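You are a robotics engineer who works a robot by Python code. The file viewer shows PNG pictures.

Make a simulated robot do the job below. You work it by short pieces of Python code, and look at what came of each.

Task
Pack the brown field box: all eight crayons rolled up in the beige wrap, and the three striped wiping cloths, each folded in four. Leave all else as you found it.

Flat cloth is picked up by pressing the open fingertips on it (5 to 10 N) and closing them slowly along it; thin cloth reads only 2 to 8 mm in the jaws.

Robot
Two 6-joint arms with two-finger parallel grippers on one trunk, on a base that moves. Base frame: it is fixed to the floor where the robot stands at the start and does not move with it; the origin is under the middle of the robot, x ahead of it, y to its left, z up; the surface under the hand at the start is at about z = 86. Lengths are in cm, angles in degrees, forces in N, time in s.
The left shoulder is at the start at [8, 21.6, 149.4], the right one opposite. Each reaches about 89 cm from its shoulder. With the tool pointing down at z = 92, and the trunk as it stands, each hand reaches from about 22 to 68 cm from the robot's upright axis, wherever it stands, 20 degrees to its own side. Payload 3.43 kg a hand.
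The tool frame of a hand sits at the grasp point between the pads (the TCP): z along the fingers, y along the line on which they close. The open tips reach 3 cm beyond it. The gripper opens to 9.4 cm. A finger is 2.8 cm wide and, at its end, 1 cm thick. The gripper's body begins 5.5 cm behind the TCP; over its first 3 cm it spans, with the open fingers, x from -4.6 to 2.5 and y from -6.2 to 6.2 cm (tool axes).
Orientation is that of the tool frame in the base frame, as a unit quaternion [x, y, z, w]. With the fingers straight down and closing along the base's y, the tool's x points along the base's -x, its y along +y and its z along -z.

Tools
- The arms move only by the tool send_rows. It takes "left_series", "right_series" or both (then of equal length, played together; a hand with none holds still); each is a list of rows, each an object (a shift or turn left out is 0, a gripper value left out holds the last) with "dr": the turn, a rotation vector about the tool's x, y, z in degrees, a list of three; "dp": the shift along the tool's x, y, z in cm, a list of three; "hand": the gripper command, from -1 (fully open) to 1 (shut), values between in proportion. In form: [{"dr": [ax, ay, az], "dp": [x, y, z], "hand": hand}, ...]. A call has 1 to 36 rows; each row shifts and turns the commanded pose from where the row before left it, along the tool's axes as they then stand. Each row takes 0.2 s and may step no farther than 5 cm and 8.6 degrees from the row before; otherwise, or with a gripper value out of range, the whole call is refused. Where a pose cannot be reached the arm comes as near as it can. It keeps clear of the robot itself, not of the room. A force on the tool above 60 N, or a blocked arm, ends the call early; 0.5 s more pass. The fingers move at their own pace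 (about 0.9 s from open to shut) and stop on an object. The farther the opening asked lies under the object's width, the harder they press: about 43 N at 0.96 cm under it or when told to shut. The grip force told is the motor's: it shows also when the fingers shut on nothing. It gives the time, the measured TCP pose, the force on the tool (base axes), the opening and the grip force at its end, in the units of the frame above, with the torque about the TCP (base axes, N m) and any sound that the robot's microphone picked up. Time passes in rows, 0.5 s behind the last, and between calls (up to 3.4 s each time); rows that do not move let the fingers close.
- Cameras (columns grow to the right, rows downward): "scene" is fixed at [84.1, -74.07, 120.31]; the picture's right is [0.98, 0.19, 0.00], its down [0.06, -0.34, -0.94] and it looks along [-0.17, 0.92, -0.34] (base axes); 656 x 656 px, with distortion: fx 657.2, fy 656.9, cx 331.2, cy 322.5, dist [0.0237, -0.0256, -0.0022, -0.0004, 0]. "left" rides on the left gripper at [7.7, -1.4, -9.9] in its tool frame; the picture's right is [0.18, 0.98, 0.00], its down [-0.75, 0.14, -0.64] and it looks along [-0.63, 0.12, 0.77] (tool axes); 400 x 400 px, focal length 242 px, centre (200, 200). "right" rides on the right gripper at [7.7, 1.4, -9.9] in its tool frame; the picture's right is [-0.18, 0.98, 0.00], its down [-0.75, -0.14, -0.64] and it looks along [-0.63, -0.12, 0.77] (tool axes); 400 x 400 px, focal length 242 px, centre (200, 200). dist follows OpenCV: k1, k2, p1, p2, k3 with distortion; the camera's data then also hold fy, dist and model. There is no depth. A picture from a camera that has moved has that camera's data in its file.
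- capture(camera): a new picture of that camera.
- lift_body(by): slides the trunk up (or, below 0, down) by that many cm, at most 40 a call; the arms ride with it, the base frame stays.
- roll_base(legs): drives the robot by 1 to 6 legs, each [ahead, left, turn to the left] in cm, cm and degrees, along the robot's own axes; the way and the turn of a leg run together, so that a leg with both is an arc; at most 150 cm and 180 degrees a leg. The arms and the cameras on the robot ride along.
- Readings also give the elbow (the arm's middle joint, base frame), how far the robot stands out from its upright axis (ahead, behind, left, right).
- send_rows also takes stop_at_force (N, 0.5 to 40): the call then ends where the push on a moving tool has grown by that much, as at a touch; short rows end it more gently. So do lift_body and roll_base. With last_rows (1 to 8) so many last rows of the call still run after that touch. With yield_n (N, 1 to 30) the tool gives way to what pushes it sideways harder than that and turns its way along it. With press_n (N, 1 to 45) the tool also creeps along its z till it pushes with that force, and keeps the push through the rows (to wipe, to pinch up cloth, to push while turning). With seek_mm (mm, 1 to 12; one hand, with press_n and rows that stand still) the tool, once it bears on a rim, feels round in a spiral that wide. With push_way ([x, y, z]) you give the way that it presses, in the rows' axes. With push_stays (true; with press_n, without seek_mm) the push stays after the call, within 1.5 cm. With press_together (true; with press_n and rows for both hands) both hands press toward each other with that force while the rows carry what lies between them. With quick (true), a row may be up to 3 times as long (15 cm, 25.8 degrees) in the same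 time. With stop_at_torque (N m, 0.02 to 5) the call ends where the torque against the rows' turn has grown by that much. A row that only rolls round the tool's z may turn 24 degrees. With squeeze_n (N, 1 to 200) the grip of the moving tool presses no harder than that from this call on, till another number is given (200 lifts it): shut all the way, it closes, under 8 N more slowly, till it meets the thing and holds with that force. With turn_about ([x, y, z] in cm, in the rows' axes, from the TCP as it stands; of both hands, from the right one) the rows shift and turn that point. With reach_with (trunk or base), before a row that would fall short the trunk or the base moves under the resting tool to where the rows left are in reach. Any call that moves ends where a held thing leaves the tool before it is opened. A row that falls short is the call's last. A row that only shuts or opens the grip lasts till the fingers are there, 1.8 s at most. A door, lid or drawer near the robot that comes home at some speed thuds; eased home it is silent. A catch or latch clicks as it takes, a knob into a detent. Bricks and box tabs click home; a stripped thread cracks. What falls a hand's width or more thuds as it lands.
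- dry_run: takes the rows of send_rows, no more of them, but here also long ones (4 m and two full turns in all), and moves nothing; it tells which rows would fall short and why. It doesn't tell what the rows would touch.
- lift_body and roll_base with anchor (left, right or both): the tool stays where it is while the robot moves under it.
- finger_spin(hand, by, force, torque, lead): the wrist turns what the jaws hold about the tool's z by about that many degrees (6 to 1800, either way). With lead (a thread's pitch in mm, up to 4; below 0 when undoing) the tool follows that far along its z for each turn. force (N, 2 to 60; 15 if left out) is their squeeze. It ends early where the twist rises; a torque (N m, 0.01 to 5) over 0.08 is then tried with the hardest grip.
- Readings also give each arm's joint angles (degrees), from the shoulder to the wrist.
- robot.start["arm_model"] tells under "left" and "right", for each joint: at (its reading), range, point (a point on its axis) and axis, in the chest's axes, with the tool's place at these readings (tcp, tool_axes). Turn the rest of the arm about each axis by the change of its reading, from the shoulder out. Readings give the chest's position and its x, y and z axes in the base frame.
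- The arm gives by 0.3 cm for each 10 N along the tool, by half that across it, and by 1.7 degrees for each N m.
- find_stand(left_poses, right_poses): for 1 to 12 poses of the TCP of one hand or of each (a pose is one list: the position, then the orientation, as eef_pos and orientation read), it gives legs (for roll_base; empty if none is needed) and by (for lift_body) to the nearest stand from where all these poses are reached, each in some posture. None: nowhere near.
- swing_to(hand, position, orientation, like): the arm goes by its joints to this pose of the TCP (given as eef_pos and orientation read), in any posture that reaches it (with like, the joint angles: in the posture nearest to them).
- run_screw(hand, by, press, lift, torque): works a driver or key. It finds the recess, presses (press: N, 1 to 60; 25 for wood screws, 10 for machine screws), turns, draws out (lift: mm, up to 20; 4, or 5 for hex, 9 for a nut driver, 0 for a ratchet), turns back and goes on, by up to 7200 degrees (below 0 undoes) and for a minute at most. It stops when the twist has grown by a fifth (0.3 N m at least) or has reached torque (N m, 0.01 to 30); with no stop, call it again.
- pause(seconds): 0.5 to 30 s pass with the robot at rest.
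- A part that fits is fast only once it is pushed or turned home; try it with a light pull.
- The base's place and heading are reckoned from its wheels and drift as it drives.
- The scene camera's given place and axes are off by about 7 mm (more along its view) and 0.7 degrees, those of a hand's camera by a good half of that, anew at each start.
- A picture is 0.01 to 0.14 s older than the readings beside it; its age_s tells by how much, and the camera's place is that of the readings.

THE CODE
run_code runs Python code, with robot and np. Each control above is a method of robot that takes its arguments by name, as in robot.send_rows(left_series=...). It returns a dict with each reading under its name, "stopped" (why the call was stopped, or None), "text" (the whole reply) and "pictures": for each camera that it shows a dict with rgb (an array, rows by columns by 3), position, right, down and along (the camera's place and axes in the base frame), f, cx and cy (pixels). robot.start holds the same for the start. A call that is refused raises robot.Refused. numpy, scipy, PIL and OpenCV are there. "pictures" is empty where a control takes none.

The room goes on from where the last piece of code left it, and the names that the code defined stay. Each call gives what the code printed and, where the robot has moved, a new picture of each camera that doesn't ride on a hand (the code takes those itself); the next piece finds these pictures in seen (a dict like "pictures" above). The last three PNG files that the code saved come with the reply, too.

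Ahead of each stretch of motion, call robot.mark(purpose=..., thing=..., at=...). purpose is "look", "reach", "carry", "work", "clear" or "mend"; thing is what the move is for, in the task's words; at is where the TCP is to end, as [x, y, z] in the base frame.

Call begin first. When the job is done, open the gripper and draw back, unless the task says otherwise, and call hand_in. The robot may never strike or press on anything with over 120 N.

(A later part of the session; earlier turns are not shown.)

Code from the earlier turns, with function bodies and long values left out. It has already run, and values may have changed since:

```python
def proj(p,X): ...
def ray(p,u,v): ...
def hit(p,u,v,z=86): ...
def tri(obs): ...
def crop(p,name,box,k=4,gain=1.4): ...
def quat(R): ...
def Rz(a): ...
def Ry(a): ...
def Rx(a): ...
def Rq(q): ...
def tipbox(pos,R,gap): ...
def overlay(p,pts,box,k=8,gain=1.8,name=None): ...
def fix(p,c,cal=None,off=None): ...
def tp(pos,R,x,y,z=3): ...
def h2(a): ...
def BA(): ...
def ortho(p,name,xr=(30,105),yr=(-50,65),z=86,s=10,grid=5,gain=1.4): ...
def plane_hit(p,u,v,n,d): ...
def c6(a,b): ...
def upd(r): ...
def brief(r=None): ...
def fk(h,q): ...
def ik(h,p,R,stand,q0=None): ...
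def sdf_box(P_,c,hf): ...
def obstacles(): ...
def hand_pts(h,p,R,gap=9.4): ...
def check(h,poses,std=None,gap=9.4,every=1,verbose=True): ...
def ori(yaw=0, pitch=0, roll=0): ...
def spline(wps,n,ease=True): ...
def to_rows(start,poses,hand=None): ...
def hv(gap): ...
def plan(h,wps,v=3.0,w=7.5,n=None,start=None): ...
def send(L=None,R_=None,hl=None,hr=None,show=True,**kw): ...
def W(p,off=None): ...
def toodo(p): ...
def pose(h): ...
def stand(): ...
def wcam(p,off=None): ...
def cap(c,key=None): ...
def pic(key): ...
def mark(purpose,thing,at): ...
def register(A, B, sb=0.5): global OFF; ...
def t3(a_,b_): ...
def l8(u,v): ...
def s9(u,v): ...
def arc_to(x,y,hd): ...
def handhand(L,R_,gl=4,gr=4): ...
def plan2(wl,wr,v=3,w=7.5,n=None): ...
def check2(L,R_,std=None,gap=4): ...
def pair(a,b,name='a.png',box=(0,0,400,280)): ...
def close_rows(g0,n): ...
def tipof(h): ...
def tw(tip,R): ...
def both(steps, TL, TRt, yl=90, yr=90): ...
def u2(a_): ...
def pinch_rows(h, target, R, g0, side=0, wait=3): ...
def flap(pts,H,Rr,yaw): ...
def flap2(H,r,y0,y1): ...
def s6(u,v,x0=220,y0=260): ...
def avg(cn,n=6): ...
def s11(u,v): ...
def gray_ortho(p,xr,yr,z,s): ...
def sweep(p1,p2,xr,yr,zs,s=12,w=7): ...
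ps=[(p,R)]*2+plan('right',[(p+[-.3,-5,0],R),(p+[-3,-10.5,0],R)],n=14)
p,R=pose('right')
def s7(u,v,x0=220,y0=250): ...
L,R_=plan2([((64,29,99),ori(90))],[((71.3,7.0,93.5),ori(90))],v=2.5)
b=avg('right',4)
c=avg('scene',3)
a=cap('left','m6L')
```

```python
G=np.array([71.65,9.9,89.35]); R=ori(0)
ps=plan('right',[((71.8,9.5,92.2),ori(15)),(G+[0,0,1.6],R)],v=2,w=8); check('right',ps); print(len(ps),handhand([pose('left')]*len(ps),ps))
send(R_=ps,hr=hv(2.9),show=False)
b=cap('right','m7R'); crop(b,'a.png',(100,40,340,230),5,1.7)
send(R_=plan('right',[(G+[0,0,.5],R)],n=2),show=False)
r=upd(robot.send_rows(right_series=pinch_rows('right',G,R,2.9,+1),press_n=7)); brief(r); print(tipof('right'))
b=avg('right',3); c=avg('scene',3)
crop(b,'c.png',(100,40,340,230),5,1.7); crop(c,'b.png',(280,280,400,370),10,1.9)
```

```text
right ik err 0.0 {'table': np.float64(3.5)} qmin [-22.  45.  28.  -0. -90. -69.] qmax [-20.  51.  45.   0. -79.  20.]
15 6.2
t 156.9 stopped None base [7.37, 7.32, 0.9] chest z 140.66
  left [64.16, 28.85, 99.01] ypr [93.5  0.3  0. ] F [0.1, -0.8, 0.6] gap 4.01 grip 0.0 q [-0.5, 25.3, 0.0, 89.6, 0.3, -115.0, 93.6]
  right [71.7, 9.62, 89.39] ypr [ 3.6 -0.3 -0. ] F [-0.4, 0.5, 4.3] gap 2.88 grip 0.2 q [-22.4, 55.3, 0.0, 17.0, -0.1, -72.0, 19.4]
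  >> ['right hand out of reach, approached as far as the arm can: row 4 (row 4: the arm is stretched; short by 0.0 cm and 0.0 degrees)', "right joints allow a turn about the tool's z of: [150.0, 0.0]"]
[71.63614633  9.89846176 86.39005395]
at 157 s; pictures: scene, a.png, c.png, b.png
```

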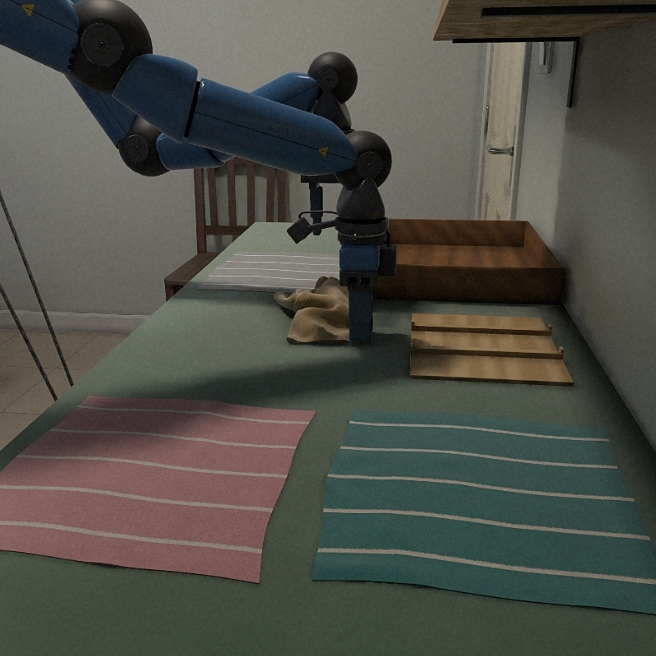

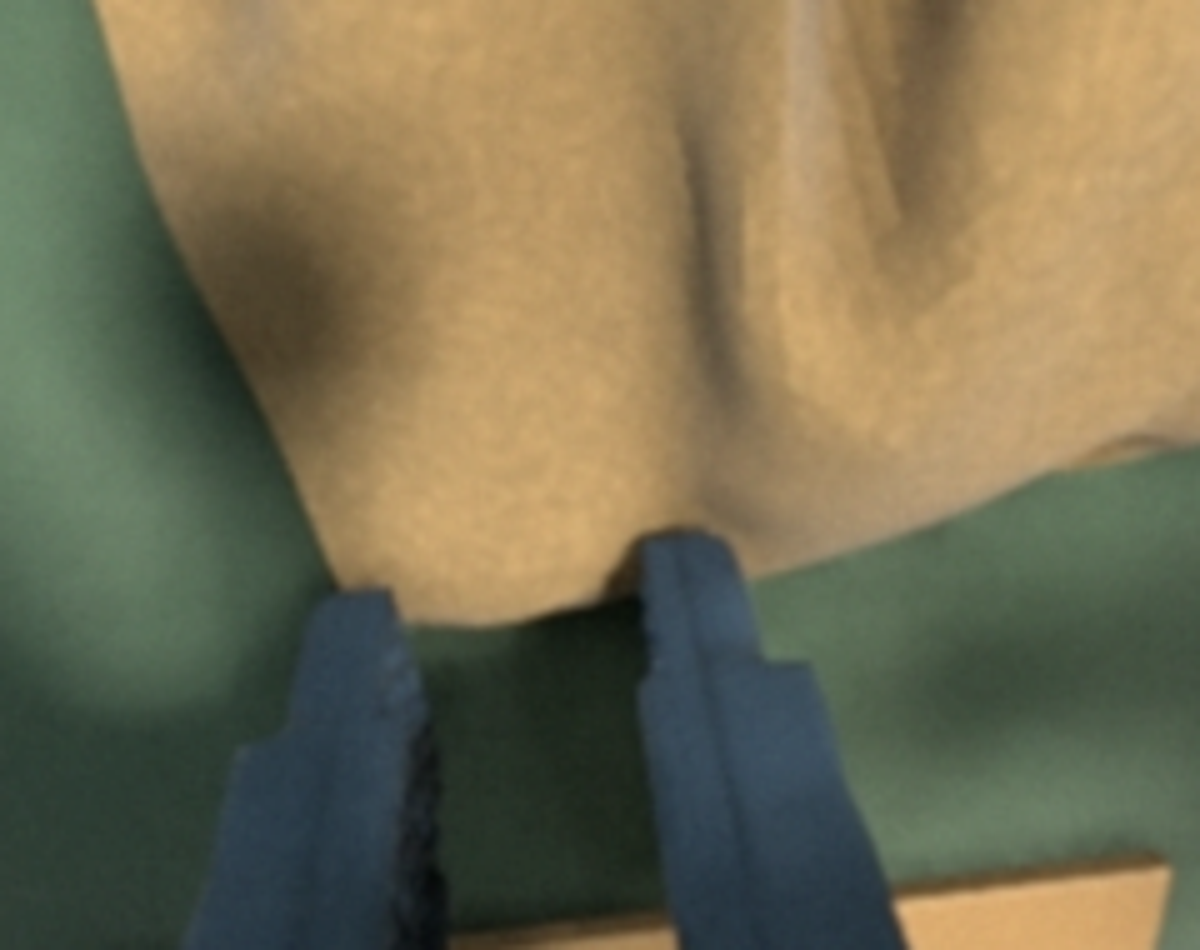

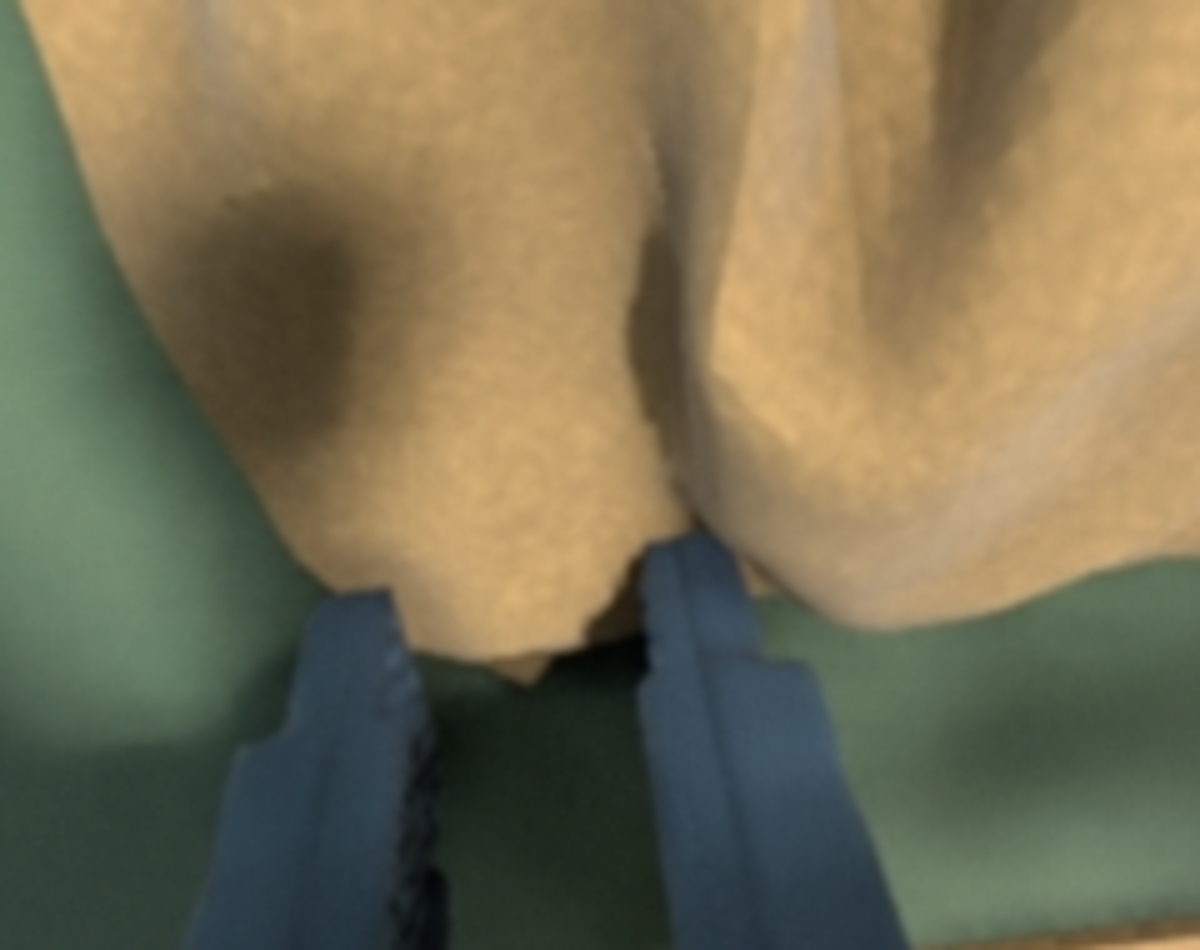

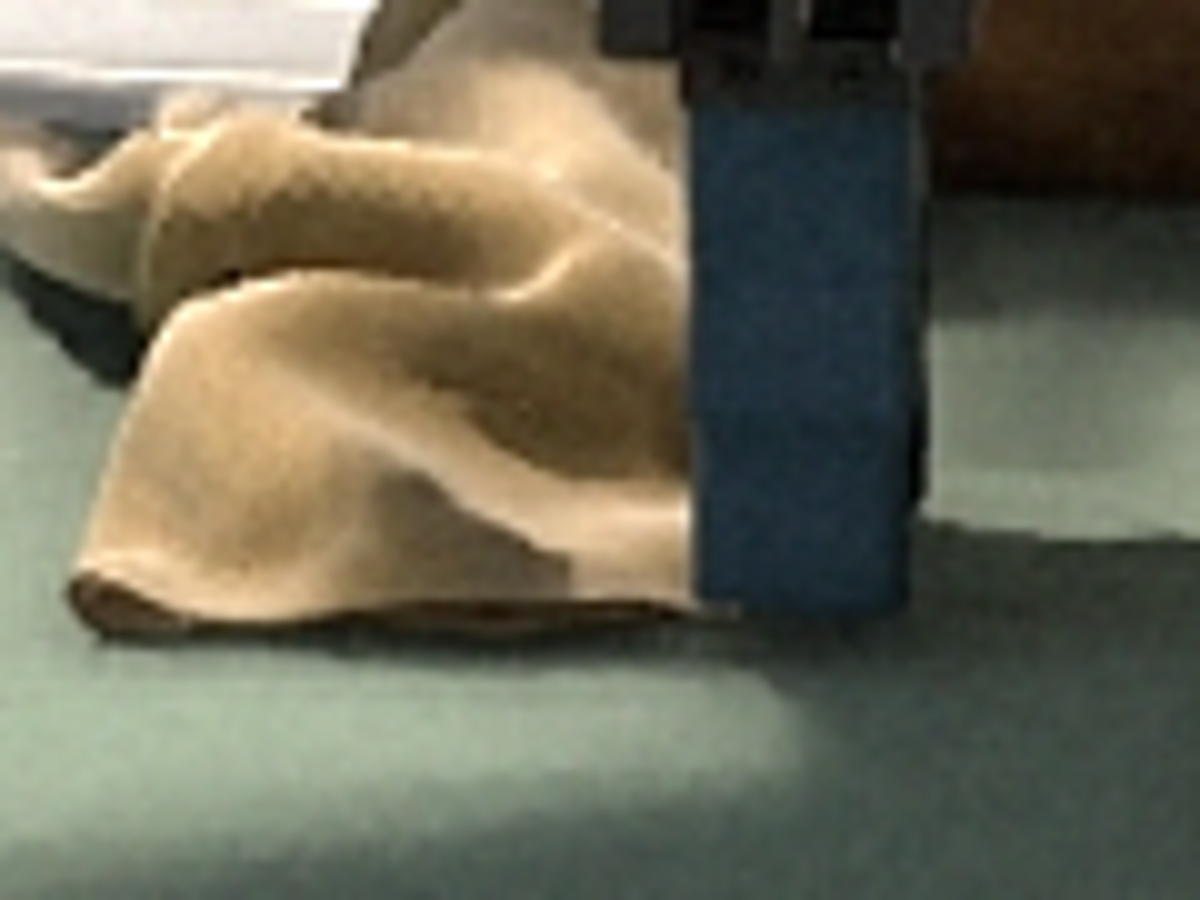

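```python
r=upd(robot.lift_body(by=-3,anchor='right')); brief(r)
p,R=pose('right'); G=np.array([71.6,9.9,89.36])
r=upd(robot.send_rows(right_series=pinch_rows('right',G,ori(0),2.9,+1,wait=2),press_n=7)); brief(r); print(tipof('right'))
b=avg('right',3); c=avg('scene',3)
crop(b,'c.png',(100,40,340,230),5,1.7); crop(c,'b.png',(280,280,400,370),10,1.9)
```

```text
t 159.8 stopped None base [7.37, 7.32, 0.9] chest z 137.83
  left [64.15, 28.8, 95.99] ypr [93.5  0.3  0. ] F [-1.9, -2.0, -0.2] gap 4.01 grip 0.1 q [-0.5, 25.2, 0.0, 89.5, 0.3, -114.7, 93.6]
  right [71.75, 9.65, 89.36] ypr [ 3.6 -0.3 -0. ] F [-1.5, -0.5, 4.5] gap 2.86 grip 0.1 q [-22.5, 49.6, 0.0, 33.8, -0.1, -83.2, 19.4]
t 162.5 stopped None base [7.37, 7.32, 0.9] chest z 137.83
  left [64.1, 28.8, 96.0] ypr [93.5  0.2  0. ] F [-1.9, -2.2, 0.0] gap 4.01 grip 0.0 q [-0.5, 25.2, 0.0, 89.5, 0.3, -114.7, 93.6]
  right [71.63, 10.89, 89.39] ypr [ 3.2  0.1 -0.2] F [1.6, -3.5, 8.1] gap 0.24 grip 41.3 q [-23.6, 52.5, 0.0, 28.2, -0.2, -80.9, 21.0]
  >> ["right joints allow a turn about the tool's z of: [150.0, -190.0]"]
[71.53517752 11.15517872 86.39002998]
at 163 s; pictures: scene, c.png, b.png
```

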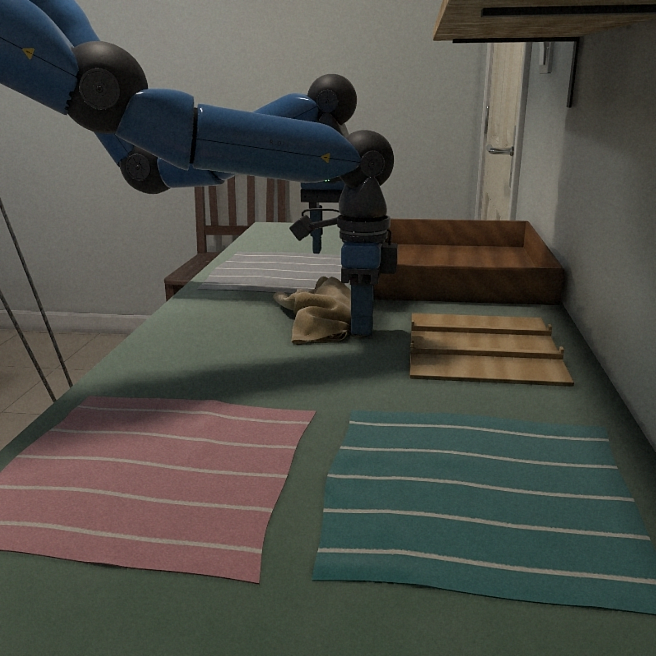

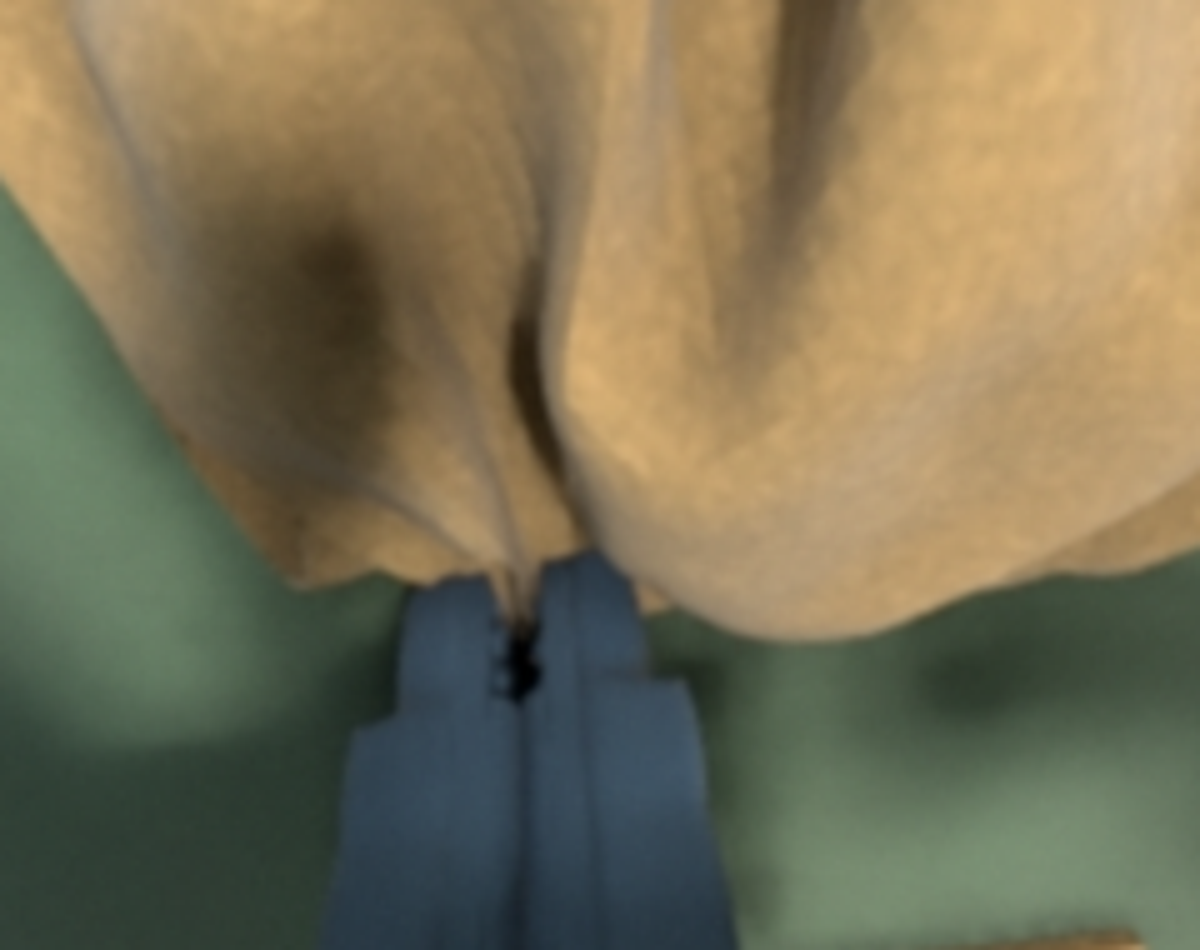

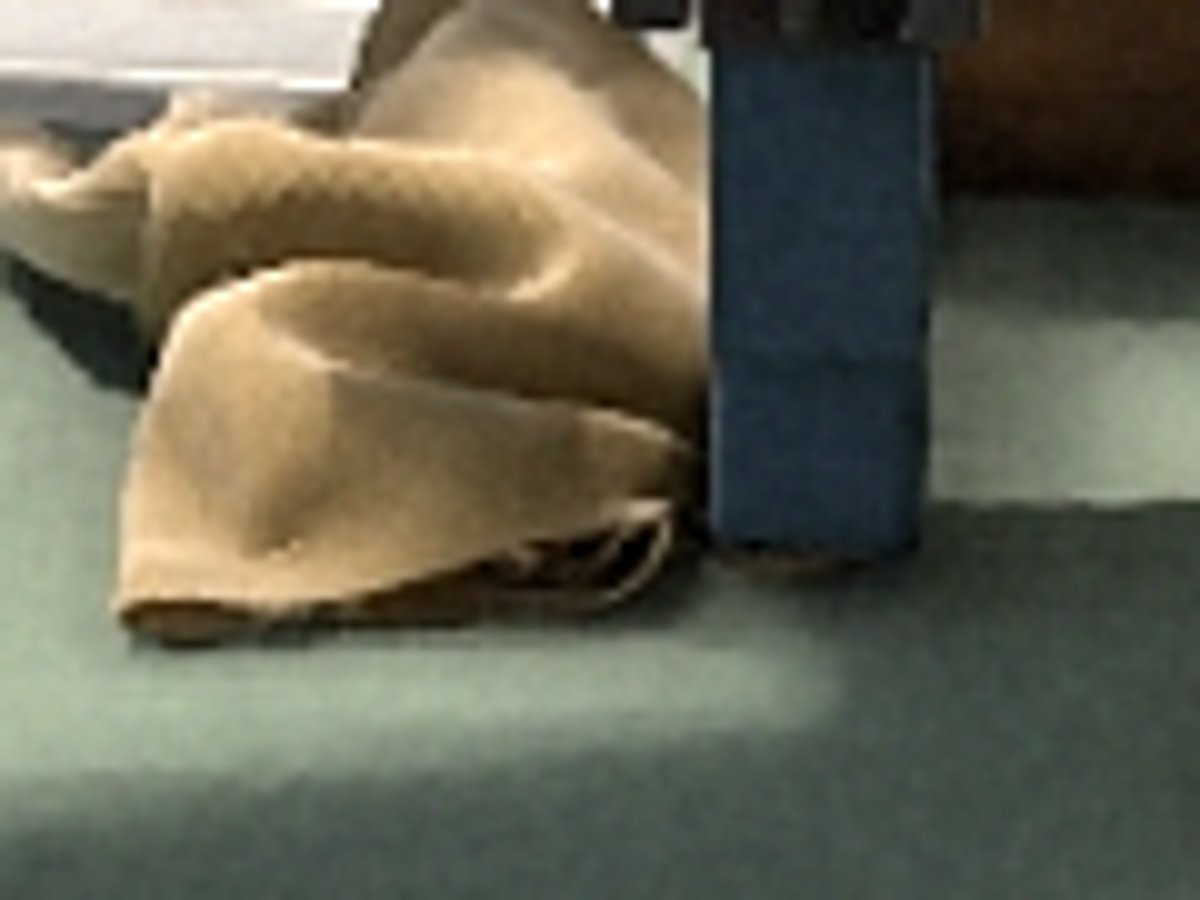

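```python
T0=tipof('right')
wr=[tw((71.7,10,88.5),ori(0,2)),tw((69.5,8.2,92),ori(0,8)),tw((65,7,95),ori(0,15))]
ps=plan('right',wr,v=1.2); check('right',ps,gap=.2); print(len(ps),handhand([pose('left')]*len(ps),ps))
mark('mend','beige wrap',ps[-1][0]); send(R_=ps)
b=avg('right',2); c=avg('scene',3); a=cap('left')
pair(a,b); crop(c,'b.png',(240,230,400,370),7,1.9)
```

```text
right ik err 0.0 {'table': np.float64(2.4)} qmin [ -25.   25.   33.   -6. -103.   19.] qmax [-23.  51.  93.  -0. -83.  21.]
14 5.2
t 165.7 stopped None base [7.37, 7.32, 0.9] chest z 137.83
  left [64.18, 28.81, 95.96] ypr [93.5  0.2  0.1] F [-2.0, -2.6, -0.6] gap 4.01 grip 0.0 q [-0.5, 25.2, 0.0, 89.5, 0.3, -114.7, 93.6]
  right [64.26, 6.66, 97.58] ypr [  3.7 -15.1  -0.1] F [1.3, -1.2, 0.0] gap 0.26 grip 23.1 q [-24.8, 24.1, 0.0, 92.9, -5.7, -103.0, 19.6]
  >> ["right joints allow a turn about the tool's z of: [150.0, -190.0]"]
at 166 s; pictures: scene, a.png, b.png
```

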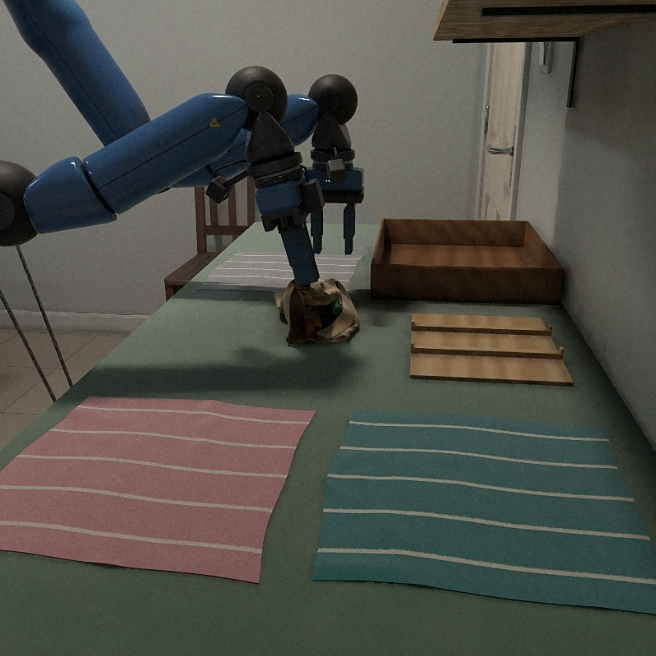

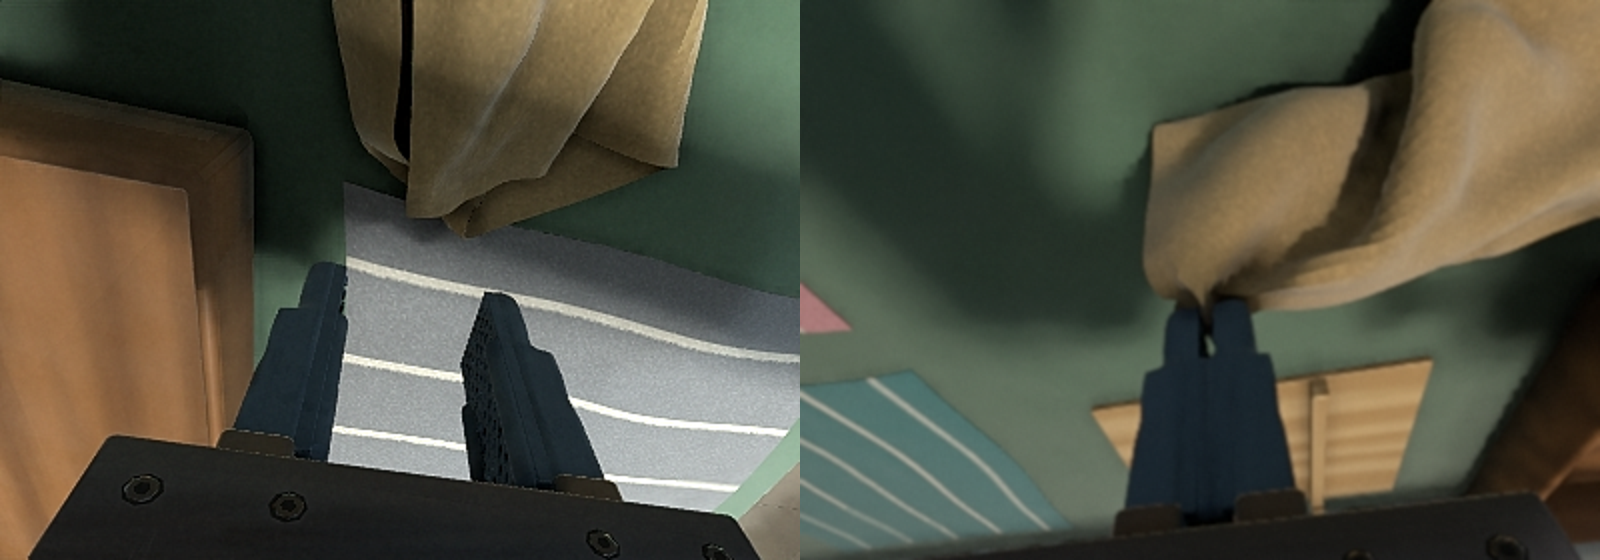

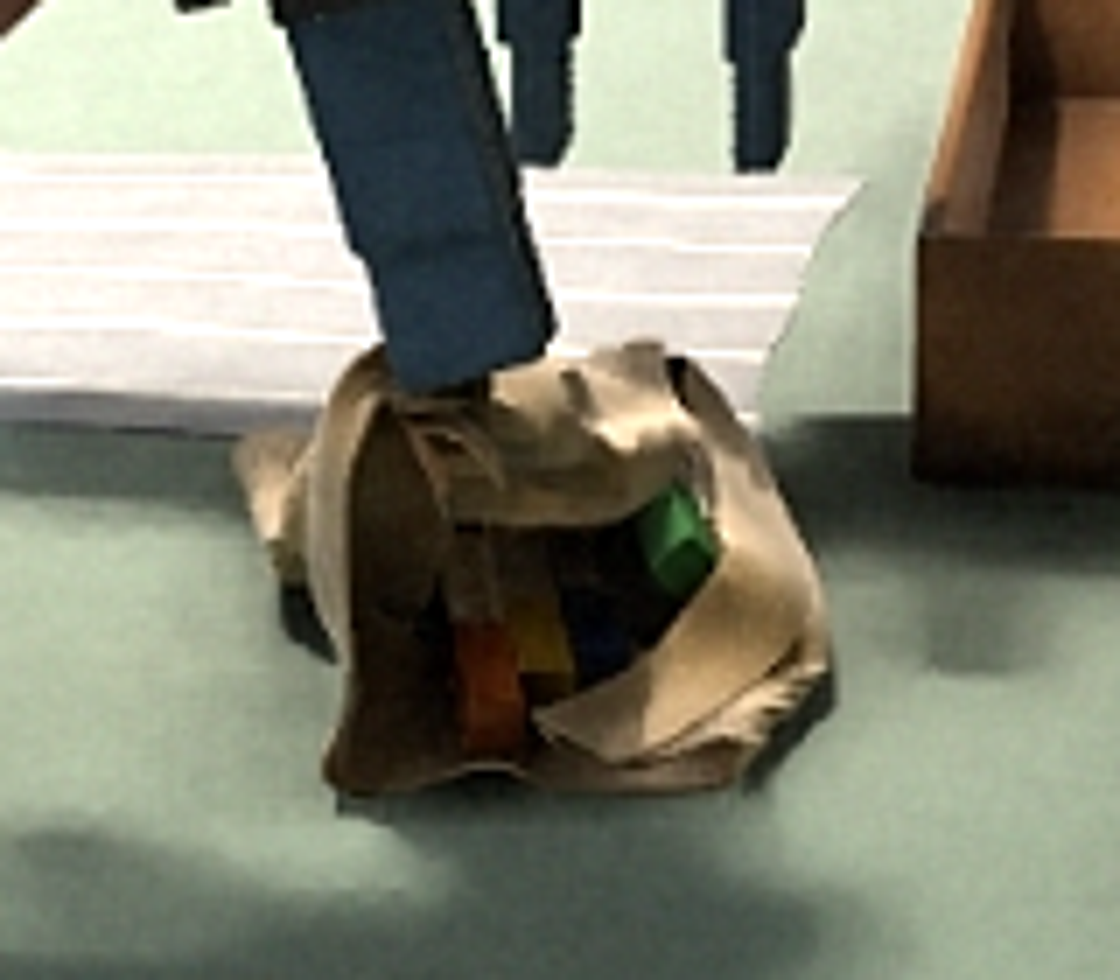

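```python
wr=[tw((61,6.5,96.8),ori(0,20)),tw((55.5,6,94),ori(0,28)),tw((52,5.7,89.5),ori(0,32)),tw((51.3,5.7,88),ori(0,32))]
ps=plan('right',wr,v=1.3); check('right',ps,gap=.2); print(len(ps),handhand([pose('left')]*len(ps),ps))
mark('mend','beige wrap',ps[-1][0])
Lp_=plan('left',[((63,23.5,97.5),ori(90,6))],n=len(ps)); check('left',Lp_); print(handhand(Lp_,ps))
send(Lp_,ps)
b=avg('right',2); c=avg('scene',3); a=cap('left')
pair(a,b); crop(c,'b.png',(170,230,400,370),6,1.7)
```

```text
right ik err 0.0 {'table': np.float64(2.6)} qmin [ -39.   -7.   95.  -18. -105.   20.] qmax [-25.  23. 118.  -6. -82.  34.]
19 5.7
left ik err 0.0 {'boxF': np.float64(2.8), 'boxR': np.float64(2.9)} qmin [  -8.   22.   90.   -1. -115.   94.] qmax [  -1.   25.   98.    0. -113.  100.]
5.2
t 169.9 stopped None base [7.37, 7.32, 0.9] chest z 137.83
  left [63.17, 23.28, 97.51] ypr [93.5 -0.2 -5.8] F [-0.4, -0.1, 0.0] gap 4.01 grip 0.0 q [-7.7, 21.9, 0.0, 97.5, -1.4, -113.7, 100.0]
  right [49.78, 5.6, 90.58] ypr [  3.  -31.9   0.5] F [2.1, -0.2, 1.0] gap 0.26 grip 22.7 q [-38.6, -7.4, 0.0, 115.9, -18.0, -81.9, 34.3]
  >> ["left joints allow a turn about the tool's z of: [270.0, -70.0]", "right joints allow a turn about the tool's z of: [130.0, -200.0]"]
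at 170 s; pictures: scene, a.png, b.png
```

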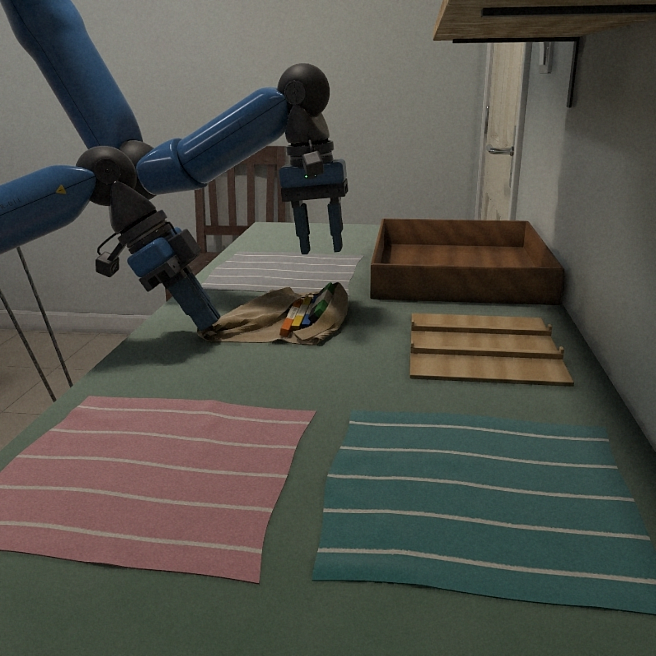

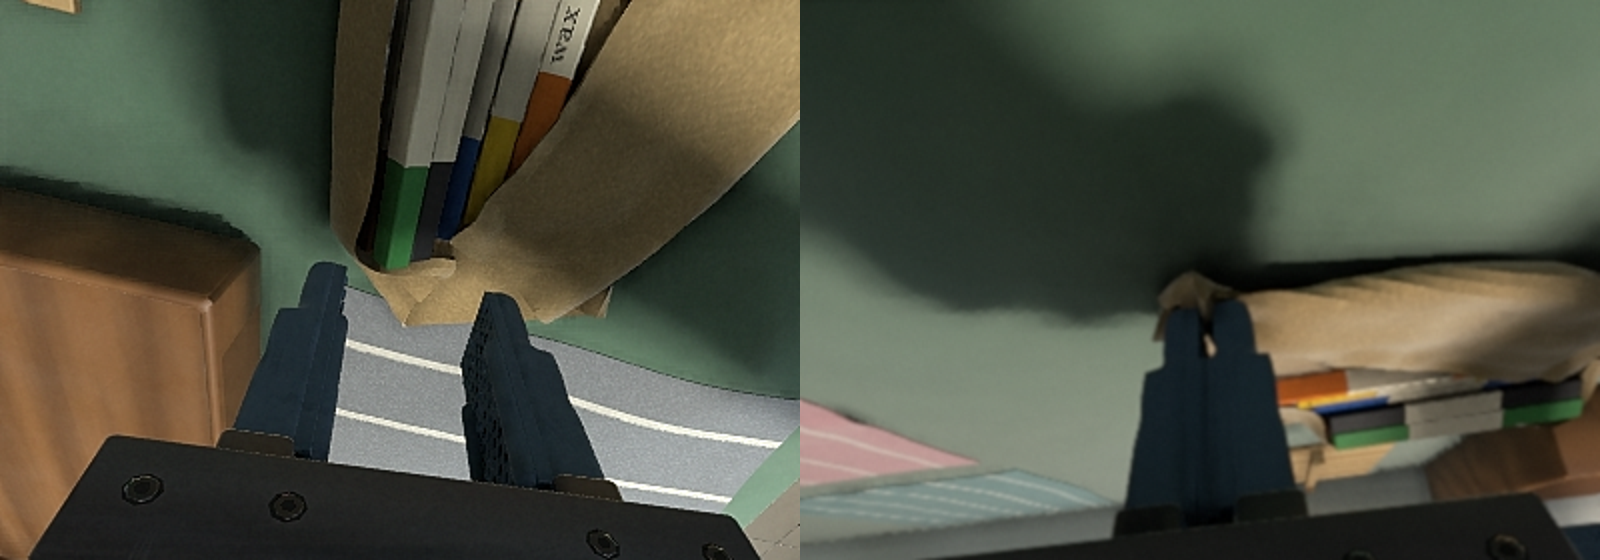

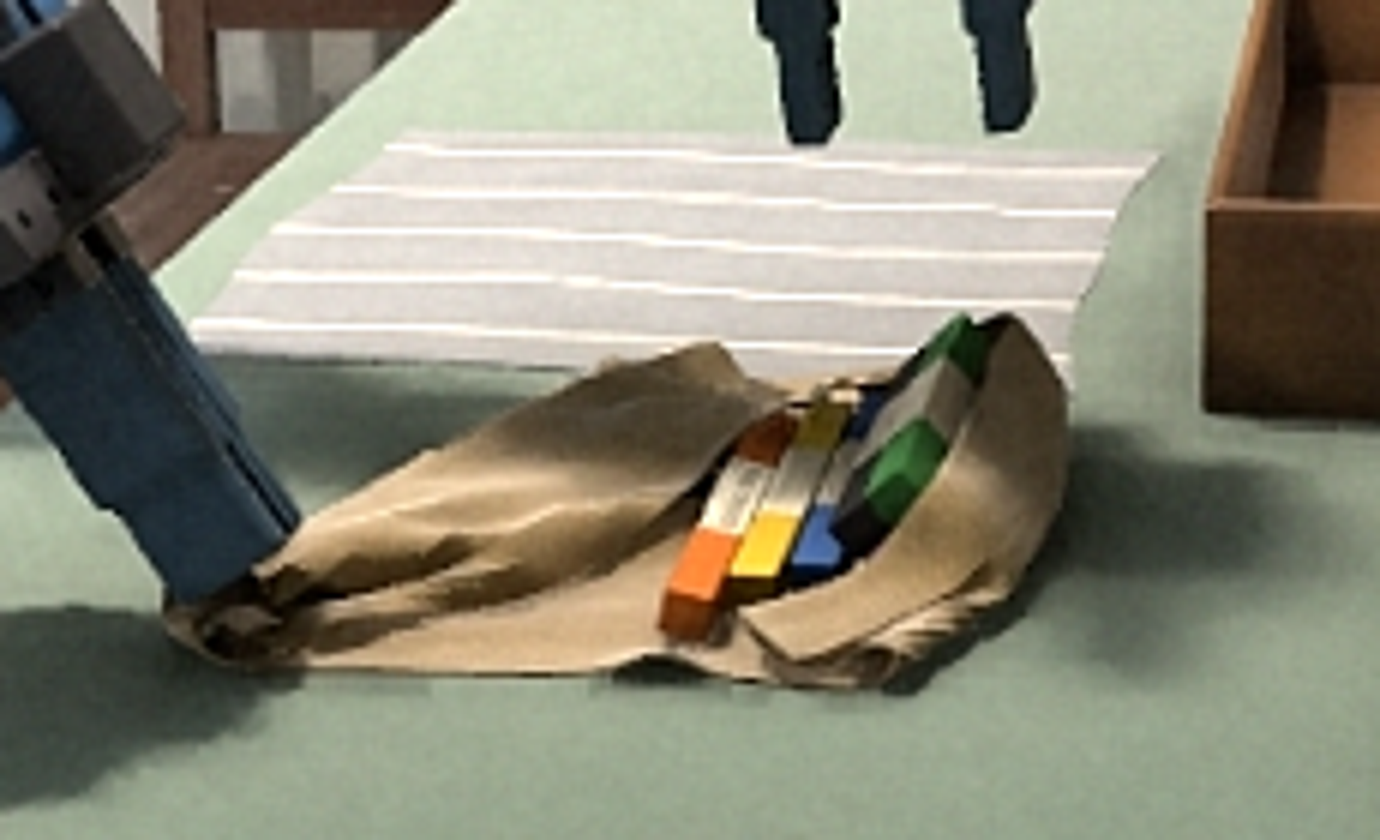

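```python
p,R=pose('right')
mark('look','beige wrap',(60,13,103))
L,R_=plan2([((60,12.5,103),ori(90,20))],[(p+[-1,-.5,3],ori(0,28)),((50,-10,96),ori(40,15))],v=2.5); e,hh=check2(L,R_,gap=4)
L=[pose('left')]+L; R_=[pose('right')]+R_
send(L,R_,None,hv(3.5))
a=avg('left',3); cap('left','m8L'); c=avg('scene',3); cap('scene','m8S'); b=cap('right','m8R')
crop(a,'a.png',(80,0,400,250),4,1.3); crop(c,'b.png',(170,250,400,370),6,1.7)
ortho(a,'c.png',xr=(44,76),yr=(0,34),z=86.8,s=30,grid=2,gain=1.3)
```

```text
left ik err 0.0 {} qmin [ -25.   18.   98.  -10. -114.  101.] qmax [  -9.   22.  112.   -2. -112.  112.]
right ik err 0.0 {} qmin [ -39.   -7.  119.  -17. -108.  -36.] qmax [ -7.  -4. 128.  -1. -86.  33.]
rows 11 hand-hand 9.1
t 173.3 stopped None base [7.37, 7.32, 0.9] chest z 137.83
  left [60.0, 12.31, 103.02] ypr [ 93.5   0.  -20. ] F [-1.4, -2.6, 0.8] gap 4.01 grip 0.0 q [-24.7, 18.4, 0.0, 111.8, -9.8, -112.0, 112.4]
  right [49.9, -10.13, 96.05] ypr [ 44.2 -11.5  -9.9] F [-1.2, -1.5, 1.3] gap 3.46 grip 0.0 q [-6.9, -4.5, 0.0, 128.0, -1.2, -108.3, -36.2]
  >> ["left joints allow a turn about the tool's z of: [280.0, -60.0]", "right joints allow a turn about the tool's z of: [200.0, -130.0]"]
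at 173 s; pictures: scene, a.png, b.png, c.png
```

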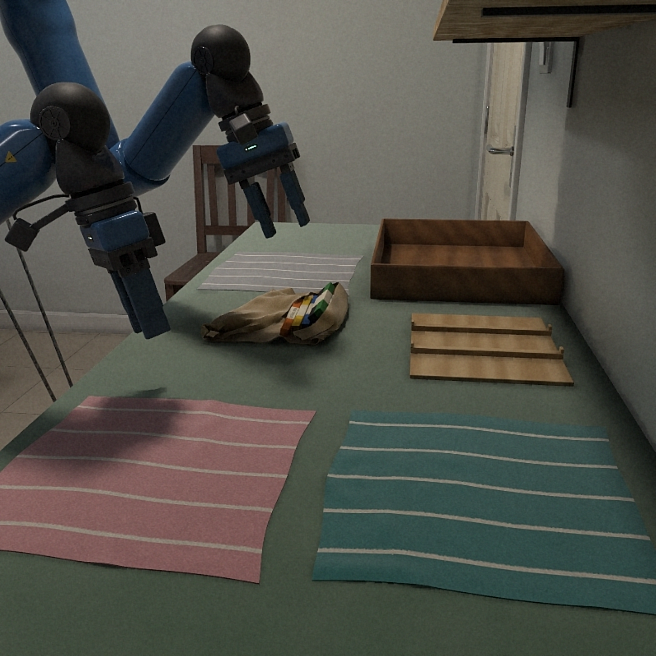

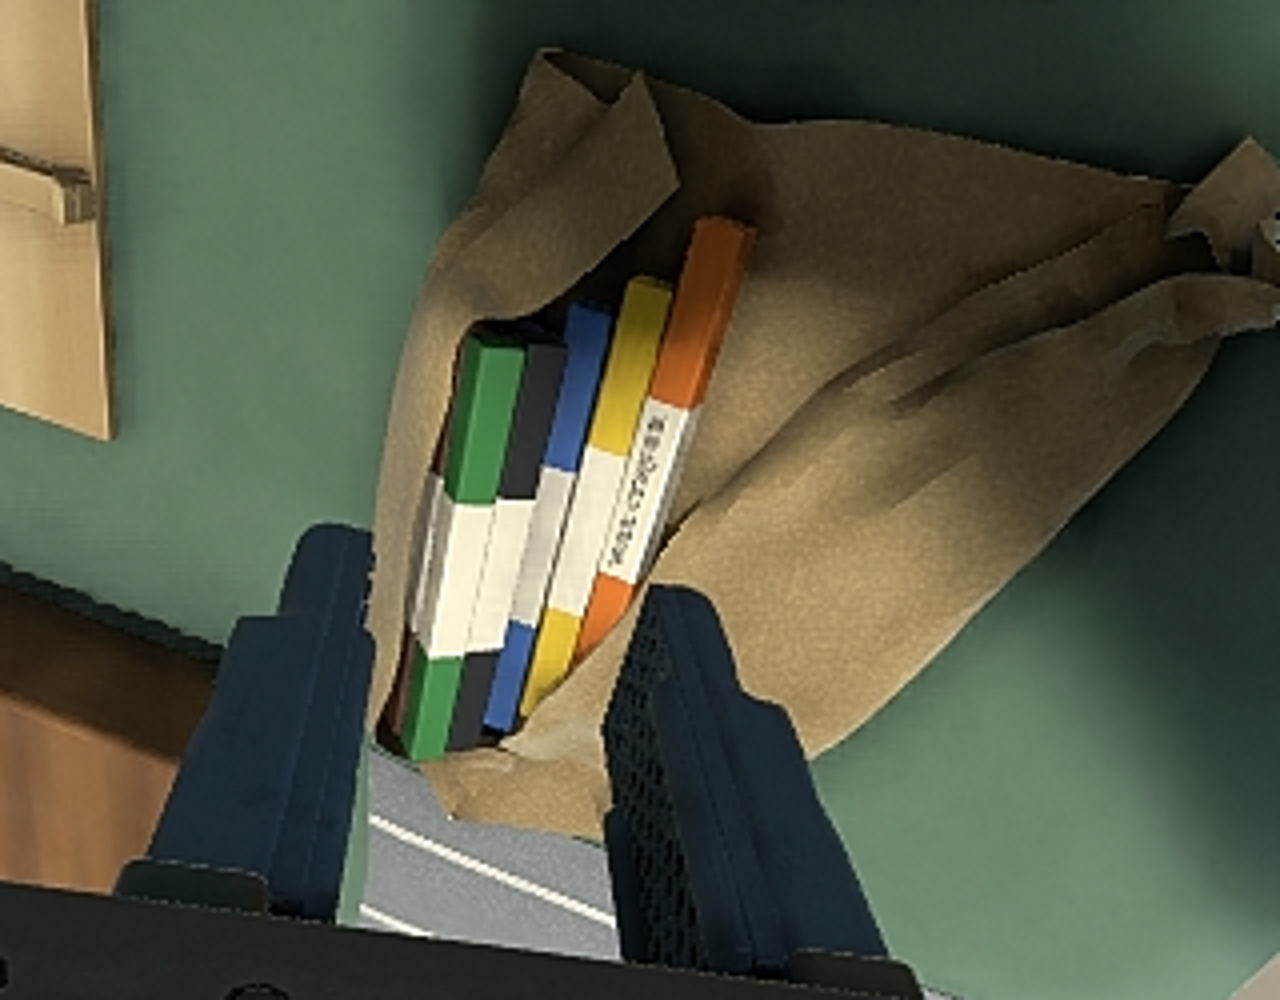

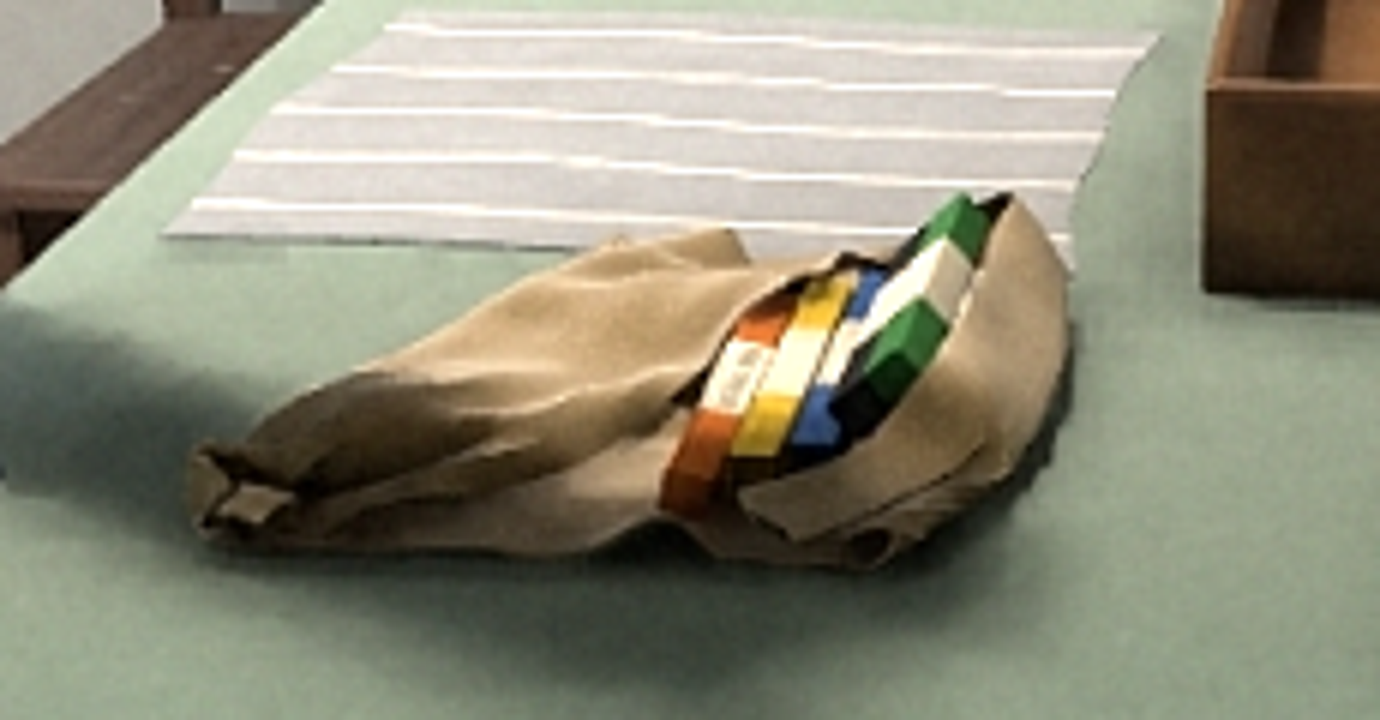

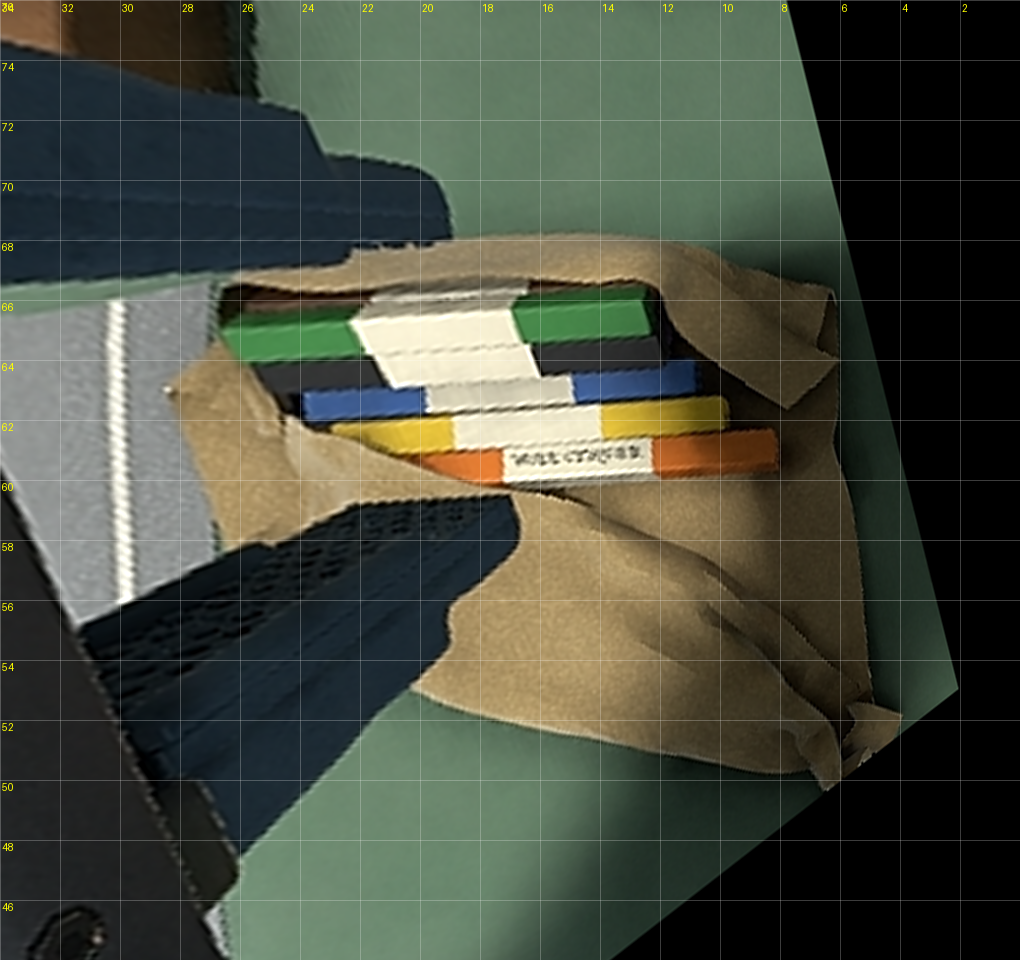

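```python
mark('mend','beige wrap',(59.7,25.2,89.4))
ps=plan('left',[((59.8,20,98),ori(90,8)),((59.7,25.2,94),ori(90))],v=2.5); check('left',ps); send(L=ps,hl=hv(3.2))
a=avg('left',3); cap('left','m9L')
crop(a,'a.png',(60,0,400,220),4,1.4)
ortho(a,'c.png',xr=(50,70),yr=(16,32),z=86.8,s=50,grid=1,gain=1.4)
```

```text
left ik err 0.0 {} qmin [ -23.   17.   97.   -9. -115.   98.] qmax [  -6.   18.  111.    0. -113.  111.]
t 175.3 stopped None base [7.37, 7.32, 0.9] chest z 137.83
  left [59.99, 25.01, 94.02] ypr [92.9 -0.1 -0.4] F [-2.5, -0.4, -0.3] gap 3.07 grip 0.1 q [-5.5, 17.9, 0.0, 97.2, -0.1, -114.6, 97.9]
  right [49.92, -10.16, 96.02] ypr [ 44.1 -11.5  -9.9] F [-1.1, -1.2, 1.3] gap 3.46 grip 0.0 q [-6.9, -4.5, 0.0, 128.0, -1.2, -108.3, -36.2]
  >> ["left joints allow a turn about the tool's z of: [270.0, -70.0]"]
at 175 s; pictures: scene, a.png, c.png
```

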